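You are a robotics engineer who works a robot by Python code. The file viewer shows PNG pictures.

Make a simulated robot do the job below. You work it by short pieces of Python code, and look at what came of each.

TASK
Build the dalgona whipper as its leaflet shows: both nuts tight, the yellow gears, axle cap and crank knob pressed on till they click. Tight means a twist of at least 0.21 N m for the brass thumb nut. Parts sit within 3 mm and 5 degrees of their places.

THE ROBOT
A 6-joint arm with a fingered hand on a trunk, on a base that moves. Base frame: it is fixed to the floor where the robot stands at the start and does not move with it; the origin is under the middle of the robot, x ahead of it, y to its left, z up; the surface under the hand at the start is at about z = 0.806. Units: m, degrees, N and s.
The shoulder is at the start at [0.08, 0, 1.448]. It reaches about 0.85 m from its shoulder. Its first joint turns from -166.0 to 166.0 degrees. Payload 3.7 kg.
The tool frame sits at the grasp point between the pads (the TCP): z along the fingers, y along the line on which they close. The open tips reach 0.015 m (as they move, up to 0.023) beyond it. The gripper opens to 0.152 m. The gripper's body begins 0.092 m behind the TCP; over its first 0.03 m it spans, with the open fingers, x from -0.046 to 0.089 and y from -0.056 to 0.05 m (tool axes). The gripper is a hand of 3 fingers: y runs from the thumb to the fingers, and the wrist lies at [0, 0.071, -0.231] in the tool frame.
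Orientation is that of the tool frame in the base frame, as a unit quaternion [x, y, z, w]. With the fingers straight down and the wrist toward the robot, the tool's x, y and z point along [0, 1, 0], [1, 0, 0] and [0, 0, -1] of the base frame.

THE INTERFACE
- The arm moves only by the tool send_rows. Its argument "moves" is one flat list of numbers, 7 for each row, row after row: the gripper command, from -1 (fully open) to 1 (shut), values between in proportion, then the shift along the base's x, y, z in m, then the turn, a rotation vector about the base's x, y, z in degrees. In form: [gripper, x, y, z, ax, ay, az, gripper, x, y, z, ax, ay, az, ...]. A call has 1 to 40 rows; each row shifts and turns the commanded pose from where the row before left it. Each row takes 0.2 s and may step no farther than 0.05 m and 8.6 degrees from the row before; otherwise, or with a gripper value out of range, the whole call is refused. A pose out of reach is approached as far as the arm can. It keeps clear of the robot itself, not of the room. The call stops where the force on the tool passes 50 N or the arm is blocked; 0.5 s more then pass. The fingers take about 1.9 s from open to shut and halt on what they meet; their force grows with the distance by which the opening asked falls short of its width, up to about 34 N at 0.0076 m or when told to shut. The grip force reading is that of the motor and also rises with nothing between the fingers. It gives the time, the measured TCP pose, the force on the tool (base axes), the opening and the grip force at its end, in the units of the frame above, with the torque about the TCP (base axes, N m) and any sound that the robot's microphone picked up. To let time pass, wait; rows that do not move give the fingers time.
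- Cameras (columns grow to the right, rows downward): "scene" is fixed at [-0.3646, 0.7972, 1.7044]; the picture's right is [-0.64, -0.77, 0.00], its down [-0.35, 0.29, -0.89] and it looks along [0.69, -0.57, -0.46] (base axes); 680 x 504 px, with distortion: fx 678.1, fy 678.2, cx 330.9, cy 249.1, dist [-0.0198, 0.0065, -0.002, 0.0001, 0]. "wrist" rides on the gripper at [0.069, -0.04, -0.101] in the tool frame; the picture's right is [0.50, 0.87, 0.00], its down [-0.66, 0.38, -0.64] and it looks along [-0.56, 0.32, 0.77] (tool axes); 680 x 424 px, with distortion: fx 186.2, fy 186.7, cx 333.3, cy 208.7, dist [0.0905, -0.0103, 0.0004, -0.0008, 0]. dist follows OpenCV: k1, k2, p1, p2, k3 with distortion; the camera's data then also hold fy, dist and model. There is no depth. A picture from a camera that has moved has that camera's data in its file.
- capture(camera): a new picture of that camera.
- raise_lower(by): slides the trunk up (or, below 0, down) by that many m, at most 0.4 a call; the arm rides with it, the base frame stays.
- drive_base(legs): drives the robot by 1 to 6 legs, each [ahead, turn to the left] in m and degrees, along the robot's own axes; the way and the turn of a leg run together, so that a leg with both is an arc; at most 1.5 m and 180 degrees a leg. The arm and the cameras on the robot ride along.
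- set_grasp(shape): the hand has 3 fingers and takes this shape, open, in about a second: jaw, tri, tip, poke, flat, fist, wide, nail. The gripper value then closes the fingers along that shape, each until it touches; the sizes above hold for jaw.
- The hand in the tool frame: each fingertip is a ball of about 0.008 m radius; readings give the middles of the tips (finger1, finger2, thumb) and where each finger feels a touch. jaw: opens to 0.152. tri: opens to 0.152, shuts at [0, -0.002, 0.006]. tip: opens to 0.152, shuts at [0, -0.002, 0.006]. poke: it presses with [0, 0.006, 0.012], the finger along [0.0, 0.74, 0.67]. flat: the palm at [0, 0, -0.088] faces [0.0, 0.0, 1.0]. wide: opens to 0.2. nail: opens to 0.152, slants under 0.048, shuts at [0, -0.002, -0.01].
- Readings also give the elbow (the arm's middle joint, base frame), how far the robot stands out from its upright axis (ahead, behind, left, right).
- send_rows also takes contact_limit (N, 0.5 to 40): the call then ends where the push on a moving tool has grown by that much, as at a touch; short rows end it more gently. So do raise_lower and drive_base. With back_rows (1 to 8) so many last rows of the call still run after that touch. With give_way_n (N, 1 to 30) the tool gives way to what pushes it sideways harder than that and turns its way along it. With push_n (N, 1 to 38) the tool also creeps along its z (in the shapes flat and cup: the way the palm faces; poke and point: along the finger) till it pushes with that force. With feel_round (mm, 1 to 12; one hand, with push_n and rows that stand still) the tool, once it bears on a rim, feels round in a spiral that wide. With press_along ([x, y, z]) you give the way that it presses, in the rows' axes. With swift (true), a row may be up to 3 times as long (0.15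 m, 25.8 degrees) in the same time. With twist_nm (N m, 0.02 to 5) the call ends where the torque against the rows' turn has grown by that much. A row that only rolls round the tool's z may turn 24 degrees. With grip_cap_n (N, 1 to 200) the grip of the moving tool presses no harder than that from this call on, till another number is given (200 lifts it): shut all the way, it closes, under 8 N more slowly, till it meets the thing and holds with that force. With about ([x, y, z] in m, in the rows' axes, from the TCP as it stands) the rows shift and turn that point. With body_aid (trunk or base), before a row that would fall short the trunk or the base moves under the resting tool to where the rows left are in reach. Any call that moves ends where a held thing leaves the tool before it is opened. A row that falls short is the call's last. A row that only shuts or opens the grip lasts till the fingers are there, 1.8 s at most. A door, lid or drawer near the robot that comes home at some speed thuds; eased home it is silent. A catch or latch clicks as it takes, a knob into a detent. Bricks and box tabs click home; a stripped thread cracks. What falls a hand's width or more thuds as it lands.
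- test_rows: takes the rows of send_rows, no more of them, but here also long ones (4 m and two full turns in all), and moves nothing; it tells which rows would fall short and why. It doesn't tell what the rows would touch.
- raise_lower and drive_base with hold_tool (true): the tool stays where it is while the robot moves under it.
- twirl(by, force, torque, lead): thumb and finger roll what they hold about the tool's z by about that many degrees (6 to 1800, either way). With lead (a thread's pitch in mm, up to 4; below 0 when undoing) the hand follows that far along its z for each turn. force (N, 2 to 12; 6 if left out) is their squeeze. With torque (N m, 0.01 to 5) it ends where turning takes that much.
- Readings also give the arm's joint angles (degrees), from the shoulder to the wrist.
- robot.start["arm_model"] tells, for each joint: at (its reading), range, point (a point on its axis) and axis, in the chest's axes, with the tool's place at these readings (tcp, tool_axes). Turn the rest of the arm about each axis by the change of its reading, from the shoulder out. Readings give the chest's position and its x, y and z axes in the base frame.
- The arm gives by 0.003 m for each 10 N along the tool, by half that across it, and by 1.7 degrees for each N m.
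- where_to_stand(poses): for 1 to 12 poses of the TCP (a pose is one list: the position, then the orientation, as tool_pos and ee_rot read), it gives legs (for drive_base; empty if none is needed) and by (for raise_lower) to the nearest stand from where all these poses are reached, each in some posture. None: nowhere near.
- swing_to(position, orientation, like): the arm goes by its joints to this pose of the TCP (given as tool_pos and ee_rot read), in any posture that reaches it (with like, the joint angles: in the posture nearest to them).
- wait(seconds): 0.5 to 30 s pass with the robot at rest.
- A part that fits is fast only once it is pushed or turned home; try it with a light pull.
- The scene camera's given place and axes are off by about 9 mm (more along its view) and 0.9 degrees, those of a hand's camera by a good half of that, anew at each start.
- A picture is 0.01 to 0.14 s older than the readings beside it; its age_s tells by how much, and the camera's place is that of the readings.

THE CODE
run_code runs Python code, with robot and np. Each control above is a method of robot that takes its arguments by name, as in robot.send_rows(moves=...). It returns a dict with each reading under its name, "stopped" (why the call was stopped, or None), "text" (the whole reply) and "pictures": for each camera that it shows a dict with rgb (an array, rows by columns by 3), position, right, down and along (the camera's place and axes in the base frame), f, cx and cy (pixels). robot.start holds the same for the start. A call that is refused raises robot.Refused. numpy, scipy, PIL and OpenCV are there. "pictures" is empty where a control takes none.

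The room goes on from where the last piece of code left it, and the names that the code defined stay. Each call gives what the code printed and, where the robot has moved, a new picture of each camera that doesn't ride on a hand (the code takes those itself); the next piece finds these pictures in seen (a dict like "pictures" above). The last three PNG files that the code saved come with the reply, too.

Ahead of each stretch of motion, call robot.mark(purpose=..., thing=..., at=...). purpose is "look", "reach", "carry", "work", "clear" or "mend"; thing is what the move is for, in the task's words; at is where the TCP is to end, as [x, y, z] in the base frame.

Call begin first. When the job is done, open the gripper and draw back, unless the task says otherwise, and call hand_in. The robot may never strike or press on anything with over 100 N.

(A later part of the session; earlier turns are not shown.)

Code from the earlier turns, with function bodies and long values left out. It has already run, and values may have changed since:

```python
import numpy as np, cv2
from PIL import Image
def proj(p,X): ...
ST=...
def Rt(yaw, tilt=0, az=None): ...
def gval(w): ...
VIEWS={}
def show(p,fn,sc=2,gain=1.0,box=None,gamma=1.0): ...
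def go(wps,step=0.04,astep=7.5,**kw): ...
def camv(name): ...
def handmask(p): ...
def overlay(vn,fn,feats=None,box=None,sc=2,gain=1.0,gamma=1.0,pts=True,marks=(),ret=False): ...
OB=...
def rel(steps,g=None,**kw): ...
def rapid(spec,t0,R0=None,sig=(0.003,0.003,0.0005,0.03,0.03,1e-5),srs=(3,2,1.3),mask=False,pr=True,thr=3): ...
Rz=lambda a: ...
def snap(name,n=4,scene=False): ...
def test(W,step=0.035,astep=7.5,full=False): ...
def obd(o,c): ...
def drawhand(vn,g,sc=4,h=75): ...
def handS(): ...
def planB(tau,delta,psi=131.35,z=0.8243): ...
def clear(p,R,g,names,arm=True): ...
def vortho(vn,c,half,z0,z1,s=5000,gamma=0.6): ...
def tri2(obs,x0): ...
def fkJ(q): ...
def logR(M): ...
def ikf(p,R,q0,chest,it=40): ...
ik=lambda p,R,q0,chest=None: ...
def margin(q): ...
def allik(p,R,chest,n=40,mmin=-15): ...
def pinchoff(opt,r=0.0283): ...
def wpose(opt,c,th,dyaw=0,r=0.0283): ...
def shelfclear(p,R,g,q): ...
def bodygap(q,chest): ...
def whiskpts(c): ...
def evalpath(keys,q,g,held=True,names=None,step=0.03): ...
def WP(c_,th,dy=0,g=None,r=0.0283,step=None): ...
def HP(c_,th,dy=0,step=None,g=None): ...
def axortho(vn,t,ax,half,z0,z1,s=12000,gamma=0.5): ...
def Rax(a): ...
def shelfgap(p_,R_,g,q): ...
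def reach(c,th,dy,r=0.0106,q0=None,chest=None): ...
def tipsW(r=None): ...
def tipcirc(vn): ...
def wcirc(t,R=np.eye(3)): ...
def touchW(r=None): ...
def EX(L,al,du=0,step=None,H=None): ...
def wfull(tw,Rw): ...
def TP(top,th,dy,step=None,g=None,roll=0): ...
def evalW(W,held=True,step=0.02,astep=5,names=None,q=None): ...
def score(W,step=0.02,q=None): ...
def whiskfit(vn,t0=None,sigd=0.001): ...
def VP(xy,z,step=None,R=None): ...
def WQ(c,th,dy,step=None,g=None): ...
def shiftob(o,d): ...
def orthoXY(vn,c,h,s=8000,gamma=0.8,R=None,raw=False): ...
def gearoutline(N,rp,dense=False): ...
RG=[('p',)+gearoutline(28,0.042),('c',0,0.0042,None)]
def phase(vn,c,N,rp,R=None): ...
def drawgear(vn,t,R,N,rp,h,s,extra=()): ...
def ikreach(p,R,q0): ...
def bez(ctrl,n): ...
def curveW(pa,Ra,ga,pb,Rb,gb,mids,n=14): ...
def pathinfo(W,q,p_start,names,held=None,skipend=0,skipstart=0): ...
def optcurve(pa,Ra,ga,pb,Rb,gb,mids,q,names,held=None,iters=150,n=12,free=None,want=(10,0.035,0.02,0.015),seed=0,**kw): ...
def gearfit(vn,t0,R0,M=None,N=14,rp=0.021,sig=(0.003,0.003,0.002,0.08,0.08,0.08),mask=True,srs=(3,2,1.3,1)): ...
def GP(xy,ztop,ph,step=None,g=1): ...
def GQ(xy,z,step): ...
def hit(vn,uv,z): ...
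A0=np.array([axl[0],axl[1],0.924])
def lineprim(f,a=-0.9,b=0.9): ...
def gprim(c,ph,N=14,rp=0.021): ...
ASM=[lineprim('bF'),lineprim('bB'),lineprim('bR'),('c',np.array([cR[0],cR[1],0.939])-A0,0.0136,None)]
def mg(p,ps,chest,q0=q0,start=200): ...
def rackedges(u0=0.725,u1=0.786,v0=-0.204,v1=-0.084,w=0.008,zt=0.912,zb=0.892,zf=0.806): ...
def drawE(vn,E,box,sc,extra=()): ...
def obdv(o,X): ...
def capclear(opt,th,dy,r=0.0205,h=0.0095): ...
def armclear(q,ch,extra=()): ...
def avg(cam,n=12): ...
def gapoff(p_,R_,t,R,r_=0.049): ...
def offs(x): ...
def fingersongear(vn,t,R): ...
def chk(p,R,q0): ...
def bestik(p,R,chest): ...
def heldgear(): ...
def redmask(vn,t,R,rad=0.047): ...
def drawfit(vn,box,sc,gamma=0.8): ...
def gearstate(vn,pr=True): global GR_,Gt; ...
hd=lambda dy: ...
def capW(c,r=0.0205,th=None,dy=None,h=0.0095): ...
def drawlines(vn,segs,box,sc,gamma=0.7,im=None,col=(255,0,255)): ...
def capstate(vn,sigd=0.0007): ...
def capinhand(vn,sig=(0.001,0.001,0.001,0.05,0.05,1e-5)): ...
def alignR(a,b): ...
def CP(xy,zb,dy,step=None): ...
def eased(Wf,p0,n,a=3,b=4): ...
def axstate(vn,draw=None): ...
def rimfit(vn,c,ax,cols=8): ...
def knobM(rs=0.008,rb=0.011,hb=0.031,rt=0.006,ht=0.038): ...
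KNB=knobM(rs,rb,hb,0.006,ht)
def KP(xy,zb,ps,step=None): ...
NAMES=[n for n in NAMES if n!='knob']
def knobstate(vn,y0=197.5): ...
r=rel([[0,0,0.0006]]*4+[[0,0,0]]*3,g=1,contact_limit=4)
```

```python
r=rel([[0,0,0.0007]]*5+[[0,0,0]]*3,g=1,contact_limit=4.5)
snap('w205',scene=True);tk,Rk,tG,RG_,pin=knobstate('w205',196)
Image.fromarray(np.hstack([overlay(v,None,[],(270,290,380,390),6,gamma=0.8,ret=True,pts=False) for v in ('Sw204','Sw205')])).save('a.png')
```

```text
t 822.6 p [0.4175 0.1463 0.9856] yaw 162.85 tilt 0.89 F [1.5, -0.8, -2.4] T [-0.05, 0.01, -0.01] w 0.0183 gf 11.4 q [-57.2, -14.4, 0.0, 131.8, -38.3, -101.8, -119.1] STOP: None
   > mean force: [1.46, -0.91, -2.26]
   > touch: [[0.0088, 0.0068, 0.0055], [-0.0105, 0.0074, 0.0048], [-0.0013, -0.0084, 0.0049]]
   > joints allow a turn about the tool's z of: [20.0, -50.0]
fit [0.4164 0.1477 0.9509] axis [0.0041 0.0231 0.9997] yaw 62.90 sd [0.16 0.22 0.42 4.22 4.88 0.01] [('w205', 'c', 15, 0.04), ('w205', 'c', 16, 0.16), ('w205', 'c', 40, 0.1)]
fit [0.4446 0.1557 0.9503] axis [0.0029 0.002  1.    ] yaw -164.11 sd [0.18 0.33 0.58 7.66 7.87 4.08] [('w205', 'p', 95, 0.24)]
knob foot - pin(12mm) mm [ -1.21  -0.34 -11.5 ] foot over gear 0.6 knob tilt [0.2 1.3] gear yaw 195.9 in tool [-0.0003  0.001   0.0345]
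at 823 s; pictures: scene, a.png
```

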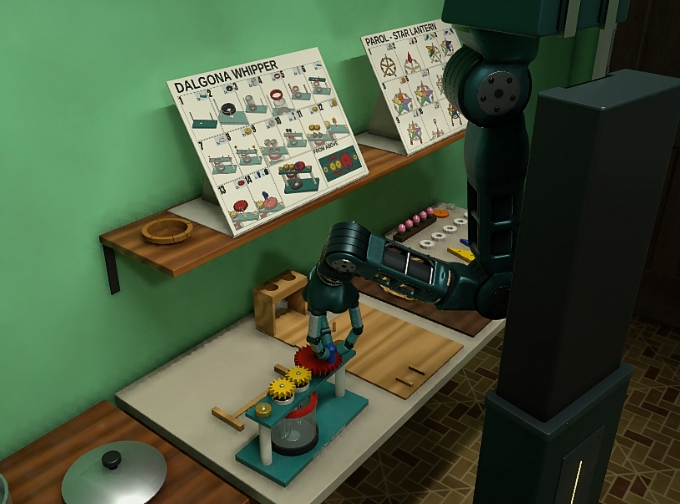

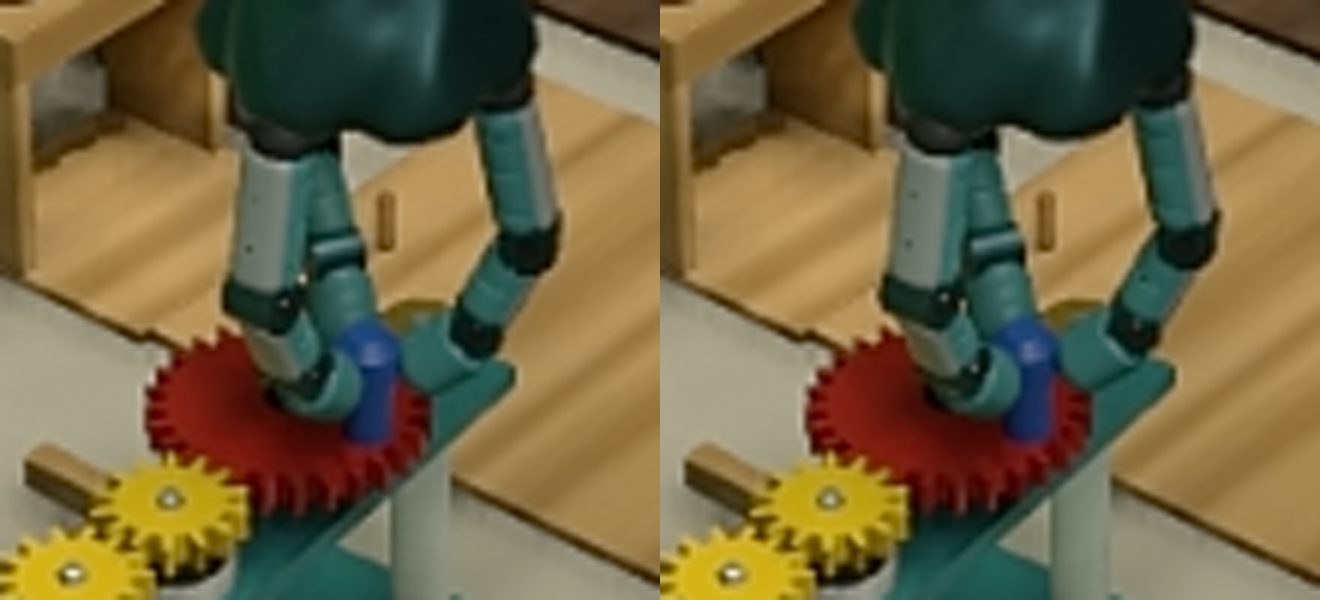

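```python
OB['knob']=('c',0.418,0.147,0.0105,0.988);NC=NAMES+['knob']
p0=ST['p'].copy();R0=ST['R'].copy();g30=gval(0.031)
pe=np.array([0.505,-0.02,1.02]);Re=Rt(140)
W=[(p0+[0,0,-0.0015],R0,1),(p0+[0,0,-0.0015],R0,g30),(p0+[0,0,0.005],R0,g30),(p0+[0,0,0.016],R0,g30)]
Wc=curveW(p0+[0,0,0.016],R0,g30,pe,Re,-1,[[0.420,0.145,1.04,0,0,0,0],[0.48,0.06,1.035,0.6,0,0,0]],12)
Wc=[(w[0],w[1],g30+(-1-g30)*np.clip((i-2)/8,0,1)) for i,w in enumerate(Wc)]
q=ST['q'].copy()
for w in W[2:]+Wc:
    q,m=chk(w[0],w[1],q);c=clear(w[0],w[1],w[2],NC);k=min(c,key=c.get);print(w[0],round(w[2],2),m,k,round(c[k],4))
tt=test(W+Wc,0.04,8.5)
```

```text
[0.4178 0.147  0.9904] 0.59 (12, 0.059, 0.1503) knob 0.0042
[0.4178 0.147  1.0014] 0.59 (10, 0.062, 0.1483) knob 0.006
[0.4195 0.1448 1.0101] 0.59 (9, 0.064, 0.1461) knob 0.011
[0.4233 0.1395 1.0172] 0.59 (8, 0.064, 0.1433) knob 0.0154
[0.4288 0.1313 1.0227] 0.59 (7, 0.063, 0.1396) knob 0.0204
[0.4358 0.1206 1.0267] 0.39 (7, 0.062, 0.1349) knob 0.0246
[0.4439 0.1076 1.0294] 0.19 (7, 0.06, 0.13) knob 0.0287
[0.4528 0.0927 1.0308] -0.0 (6, 0.057, 0.1246) knob 0.0343
[0.4622 0.0762 1.0311] -0.2 (6, 0.055, 0.1183) knob 0.0425
[0.4718 0.0584 1.0304] -0.4 (6, 0.054, 0.1121) knob 0.0533
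[0.4811 0.0396 1.0288] -0.6 (7, 0.053, 0.1064) rg 0.0662
[0.49   0.02   1.0265] -0.8 (8, 0.054, 0.1013) rg 0.0695
[0.4981 0.0001 1.0235] -1.0 (9, 0.057, 0.0971) rg 0.0761
[ 0.505 -0.02   1.02 ] -1.0 (11, 0.06, 0.0943) nutR 0.0803
16 rows: every row is in reach
fingertips at the last pose, as now bent (base frame): [[0.491, -0.026, 1.015], [0.509, -0.004, 1.016], [0.517, -0.03, 1.016]]
at 823 s; pictures: scene
```

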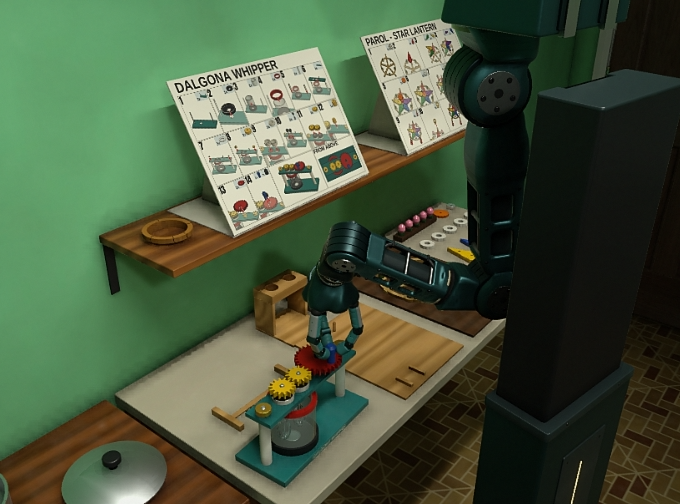

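```python
robot.mark(purpose='clear',thing='crank knob',at=pe.tolist())
r=go(W+Wc[:2],0.04,8.5)
snap('w206')
r=go(Wc[2:],0.04,8.5)
snap('w207',scene=True)
show(VIEWS['w206'],'a.png',4,box=(210,70,440,290),gamma=0.75)
show(VIEWS['w207'],'b.png',2,gamma=0.8)
show(VIEWS['Sw207'],'c.png',6,box=(225,320,385,495),gamma=0.8)
```

```text
t 825.1 p [0.423  0.1389 1.0165] yaw 162.02 tilt 0.46 F [-0.1, 0.2, 0.6] T [0.03, -0.01, 0.0] w 0.0316 gf 0.0 q [-55.3, -12.5, 0.0, 137.7, -39.5, -106.9, -124.9] STOP: None
   > joints allow a turn about the tool's z of: [10.0, -50.0]
t 827.6 p [ 0.5078 -0.0197  1.0207] yaw 140.16 tilt 0.41 F [-1.2, -0.3, -0.3] T [0.01, 0.0, 0.01] w 0.1294 gf 0.1 q [-7.0, -9.4, 0.0, 136.2, -28.1, -96.5, -144.2] STOP: None
   > joints allow a turn about the tool's z of: [30.0, -20.0]
at 828 s; pictures: scene, a.png, b.png, c.png
```

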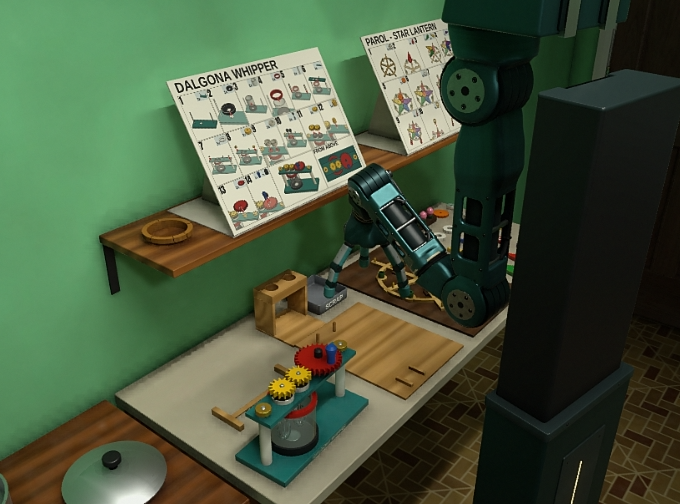

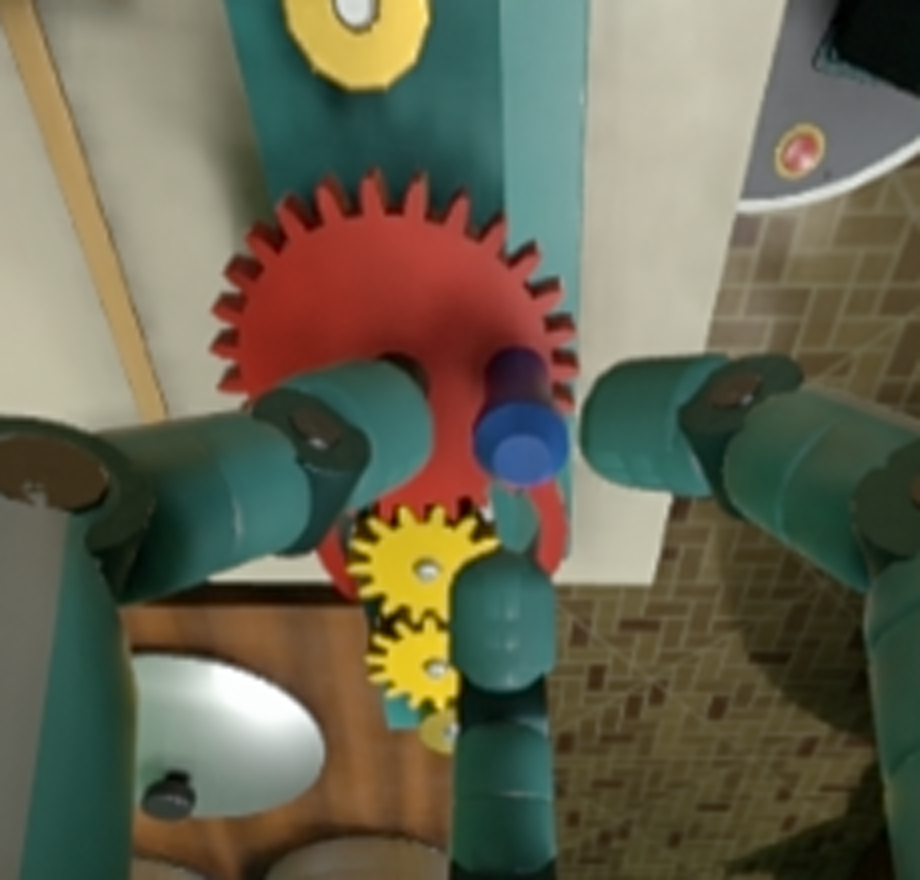

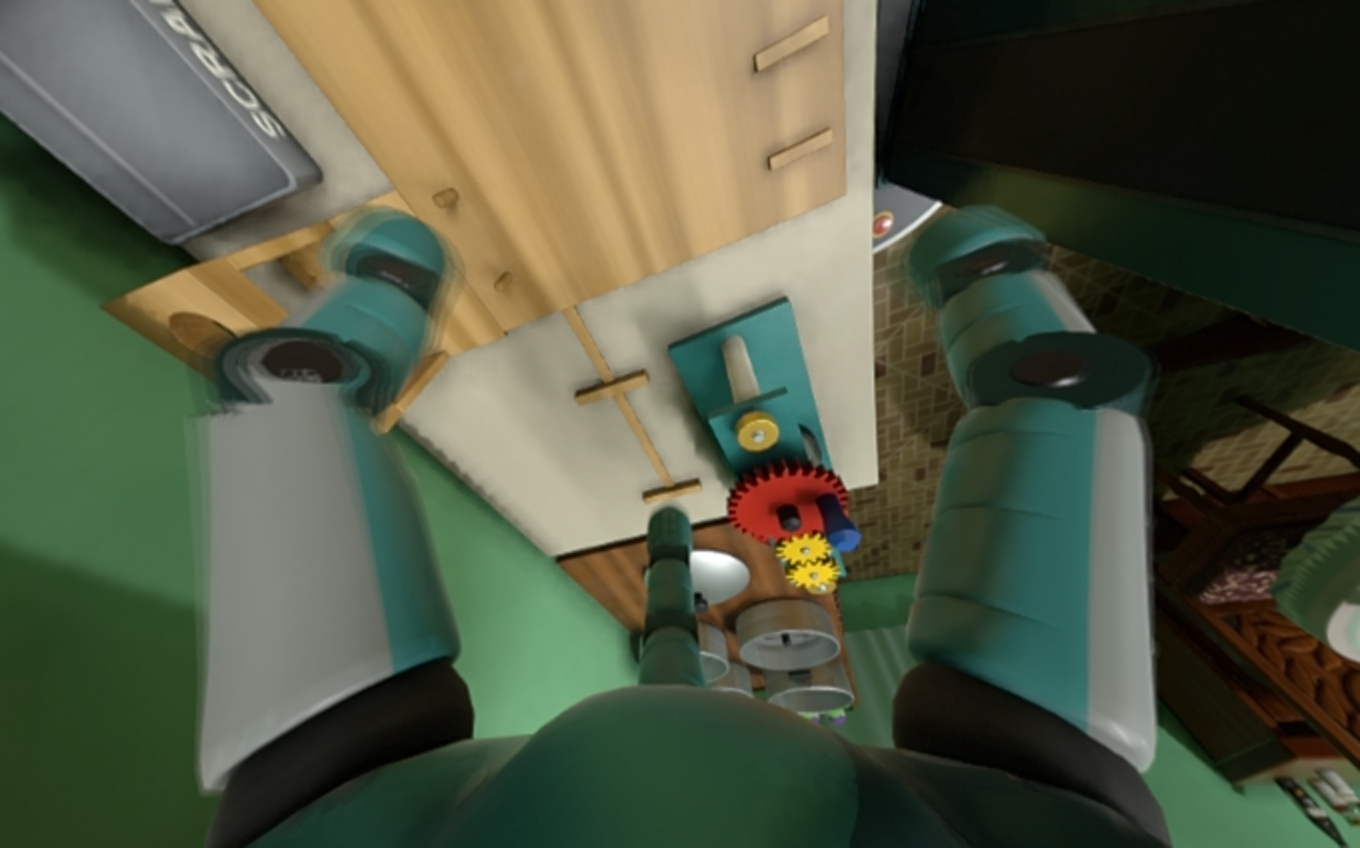

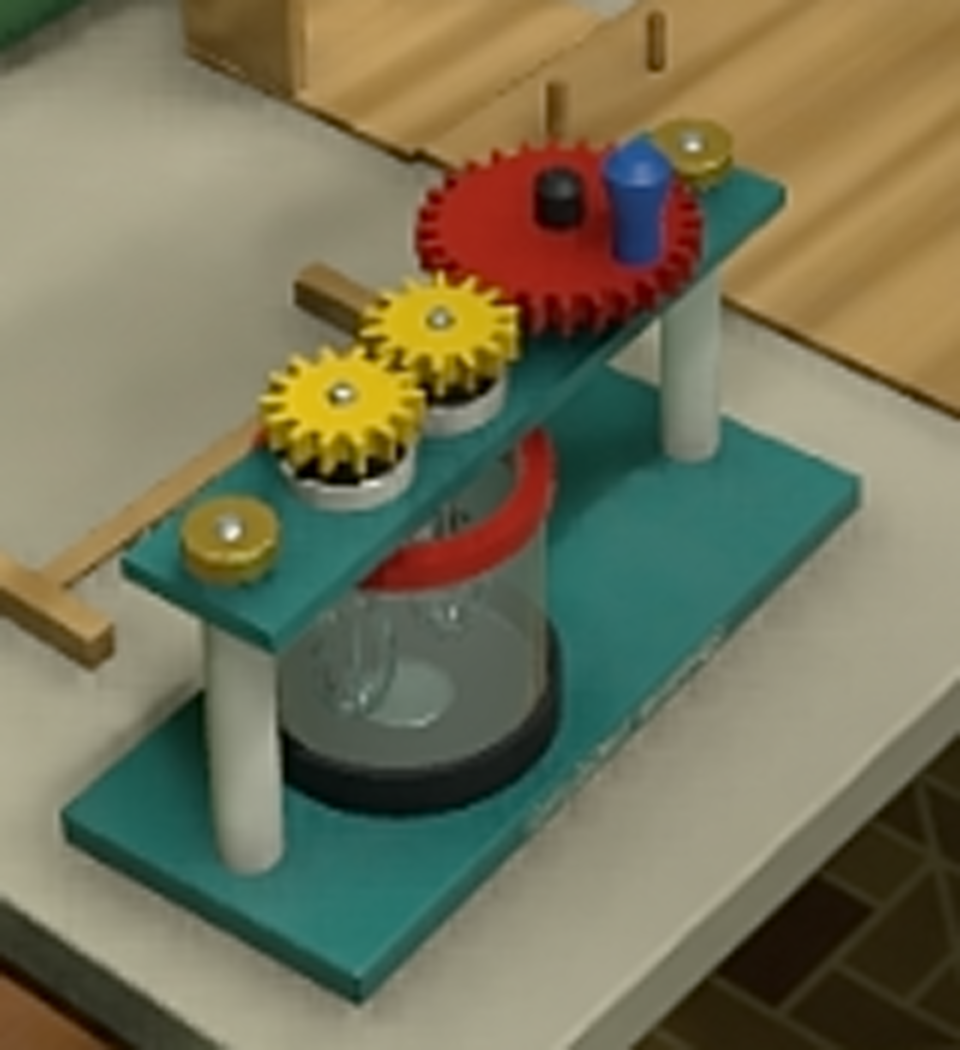

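```python
tk,Rk=rapid({'w206':KNB},[0.418,0.147,0.9505],np.eye(3),sig=(0.002,0.002,0.002,0.05,0.05,1e-5),srs=(3,2,1.3,1),mask=True)
m=handmask(VIEWS['w206']).astype(np.uint8).copy();q=camv('w206');an=np.radians(np.arange(0,360,10))
P=np.vstack([np.c_[r_*np.cos(an),r_*np.sin(an),0*an+z] for z,r_ in ((0,0.0095),(0.032,0.012),(0.037,0.007))])@Rk.T+tk
cv2.fillConvexPoly(m,cv2.convexHull(proj(q,P).astype(np.float32)).astype(np.int32),1);VIEWS['w206']['mask']=m
tG,RG_=rapid({'w206':RG[:1]},[0.4449,0.1545,0.9497],Rz(196),sig=(0.002,0.002,0.001,0.02,0.02,0.04),srs=(3,2,1.3,1),mask=True)
VIEWS['w206']['mask']=redmask('w206',tG,RG_)
ta,Ra_=rapid({'w206':ASM},A0,np.eye(3),sig=(0.003,0.003,0.002,0.003,0.003,0.005),srs=(3,2,1.3,1),mask=True)
print('gear-axle mm',((tG-ta)*1000).round(1),'knob-pin mm',((tk-tG-RG_@[0.028,0,0])*1000).round(1),'knob tilt',np.degrees(np.arccos(Rk[2,2])).round(1),'gear yaw',(np.degrees(np.arctan2(RG_[1,0],RG_[0,0]))%360).round(1))
print('yellow phases',phase('w206',[0.4288,0.2149,0.950],14,0.021),phase('w206',[0.4183,0.2563,0.950],14,0.021))
s0=robot.start['pictures']['scene']['rgb'];s1=VIEWS['Sw207']['rgb']
Image.fromarray(np.hstack([s0,np.clip(s1,0,255).astype(np.uint8)])).save('a.png')
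show(VIEWS['Sw207'],'b.png',7,box=(210,120,380,240),gamma=1.0)
r=robot.capture(camera='wrist');show(r['pictures']['wrist'],'c.png',6,box=(320,140,460,310),gamma=0.8)
```

```text
fit [0.4168 0.1485 0.9486] axis [-0.0037 -0.0044  1.    ] yaw -0.00 sd [0.13 0.35 0.74 4.76 3.45 0.01] [('w206', 's', 24, 0.12), ('w206', 'c', 22, 0.06), ('w206', 'c', 12, 0.19), ('w206', 'c', 13, 0.13), ('w206', 'c', 27, 0.11)]
fit [0.445  0.1554 0.9496] axis [ 0.0028 -0.0046  1.    ] yaw -164.62 sd [ 0.16  0.38  0.7  12.25 11.6   4.12] [('w206', 'p', 114, 0.17)]
fit [0.445  0.1549 0.9231] axis [-0.0024 -0.0007  1.    ] yaw 0.16 sd [0.11 0.06 0.49 2.72 2.82 1.47] [('w206', 'l', 6, 0.14), ('w206', 'l', 12, 0.4), ('w206', 'l', 24, 0.19), ('w206', 'c', 43, 0.45)]
gear-axle mm [-0.1  0.5 26.4] knob-pin mm [-1.2  0.5 -1. ] knob tilt 0.3 gear yaw 195.4
yellow phases 12.33976036133634 4.191657053640042
at 828 s; pictures: a.png, b.png, c.png
```

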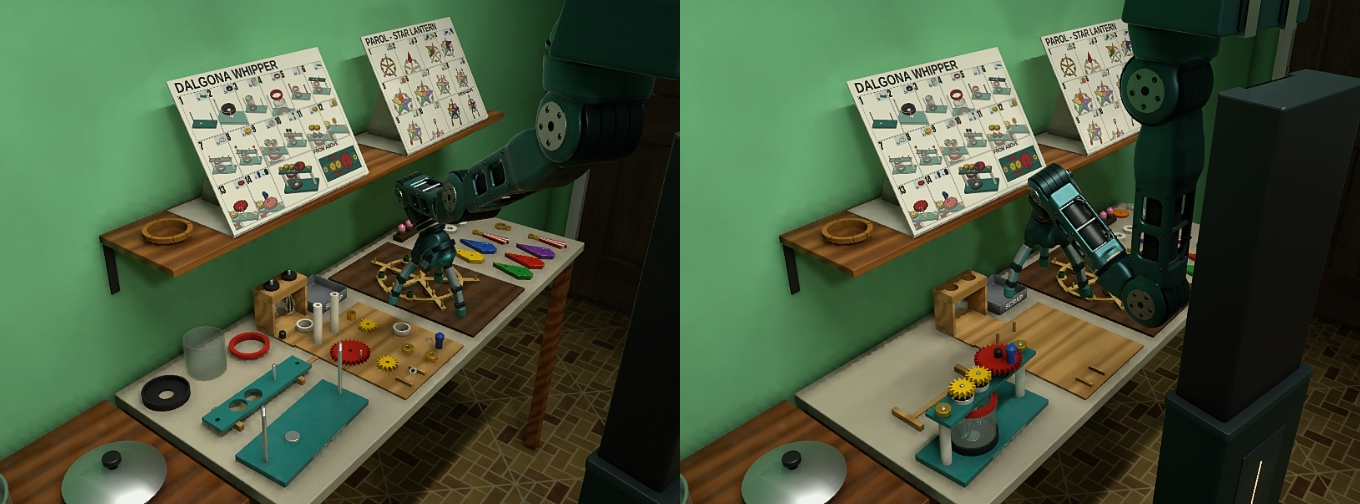

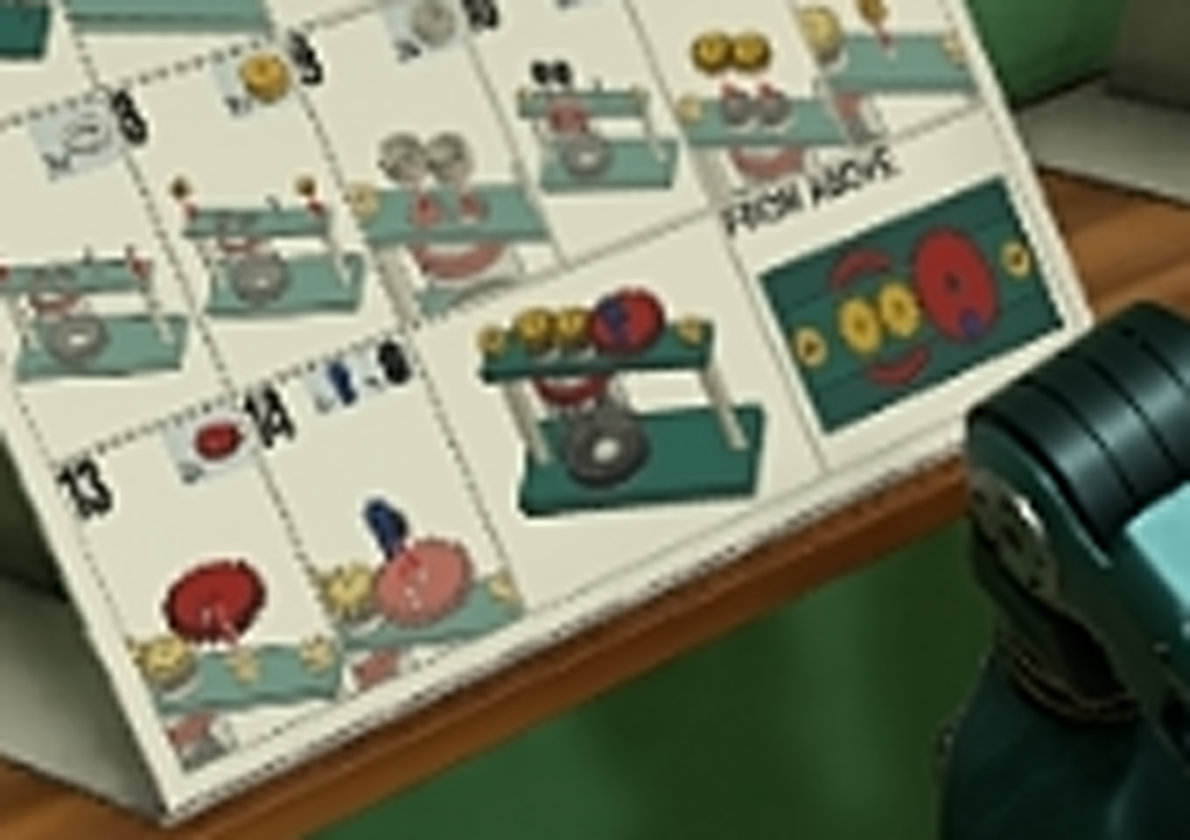

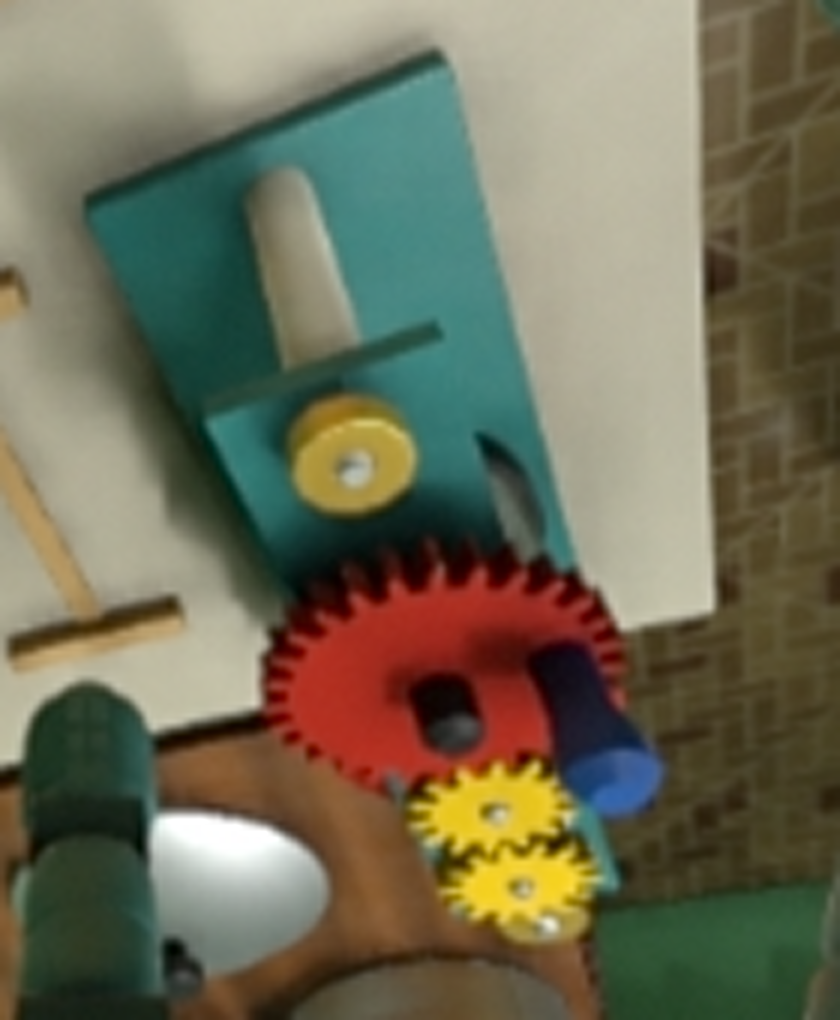

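Request:
hand_in()

```text
Handed in.
```

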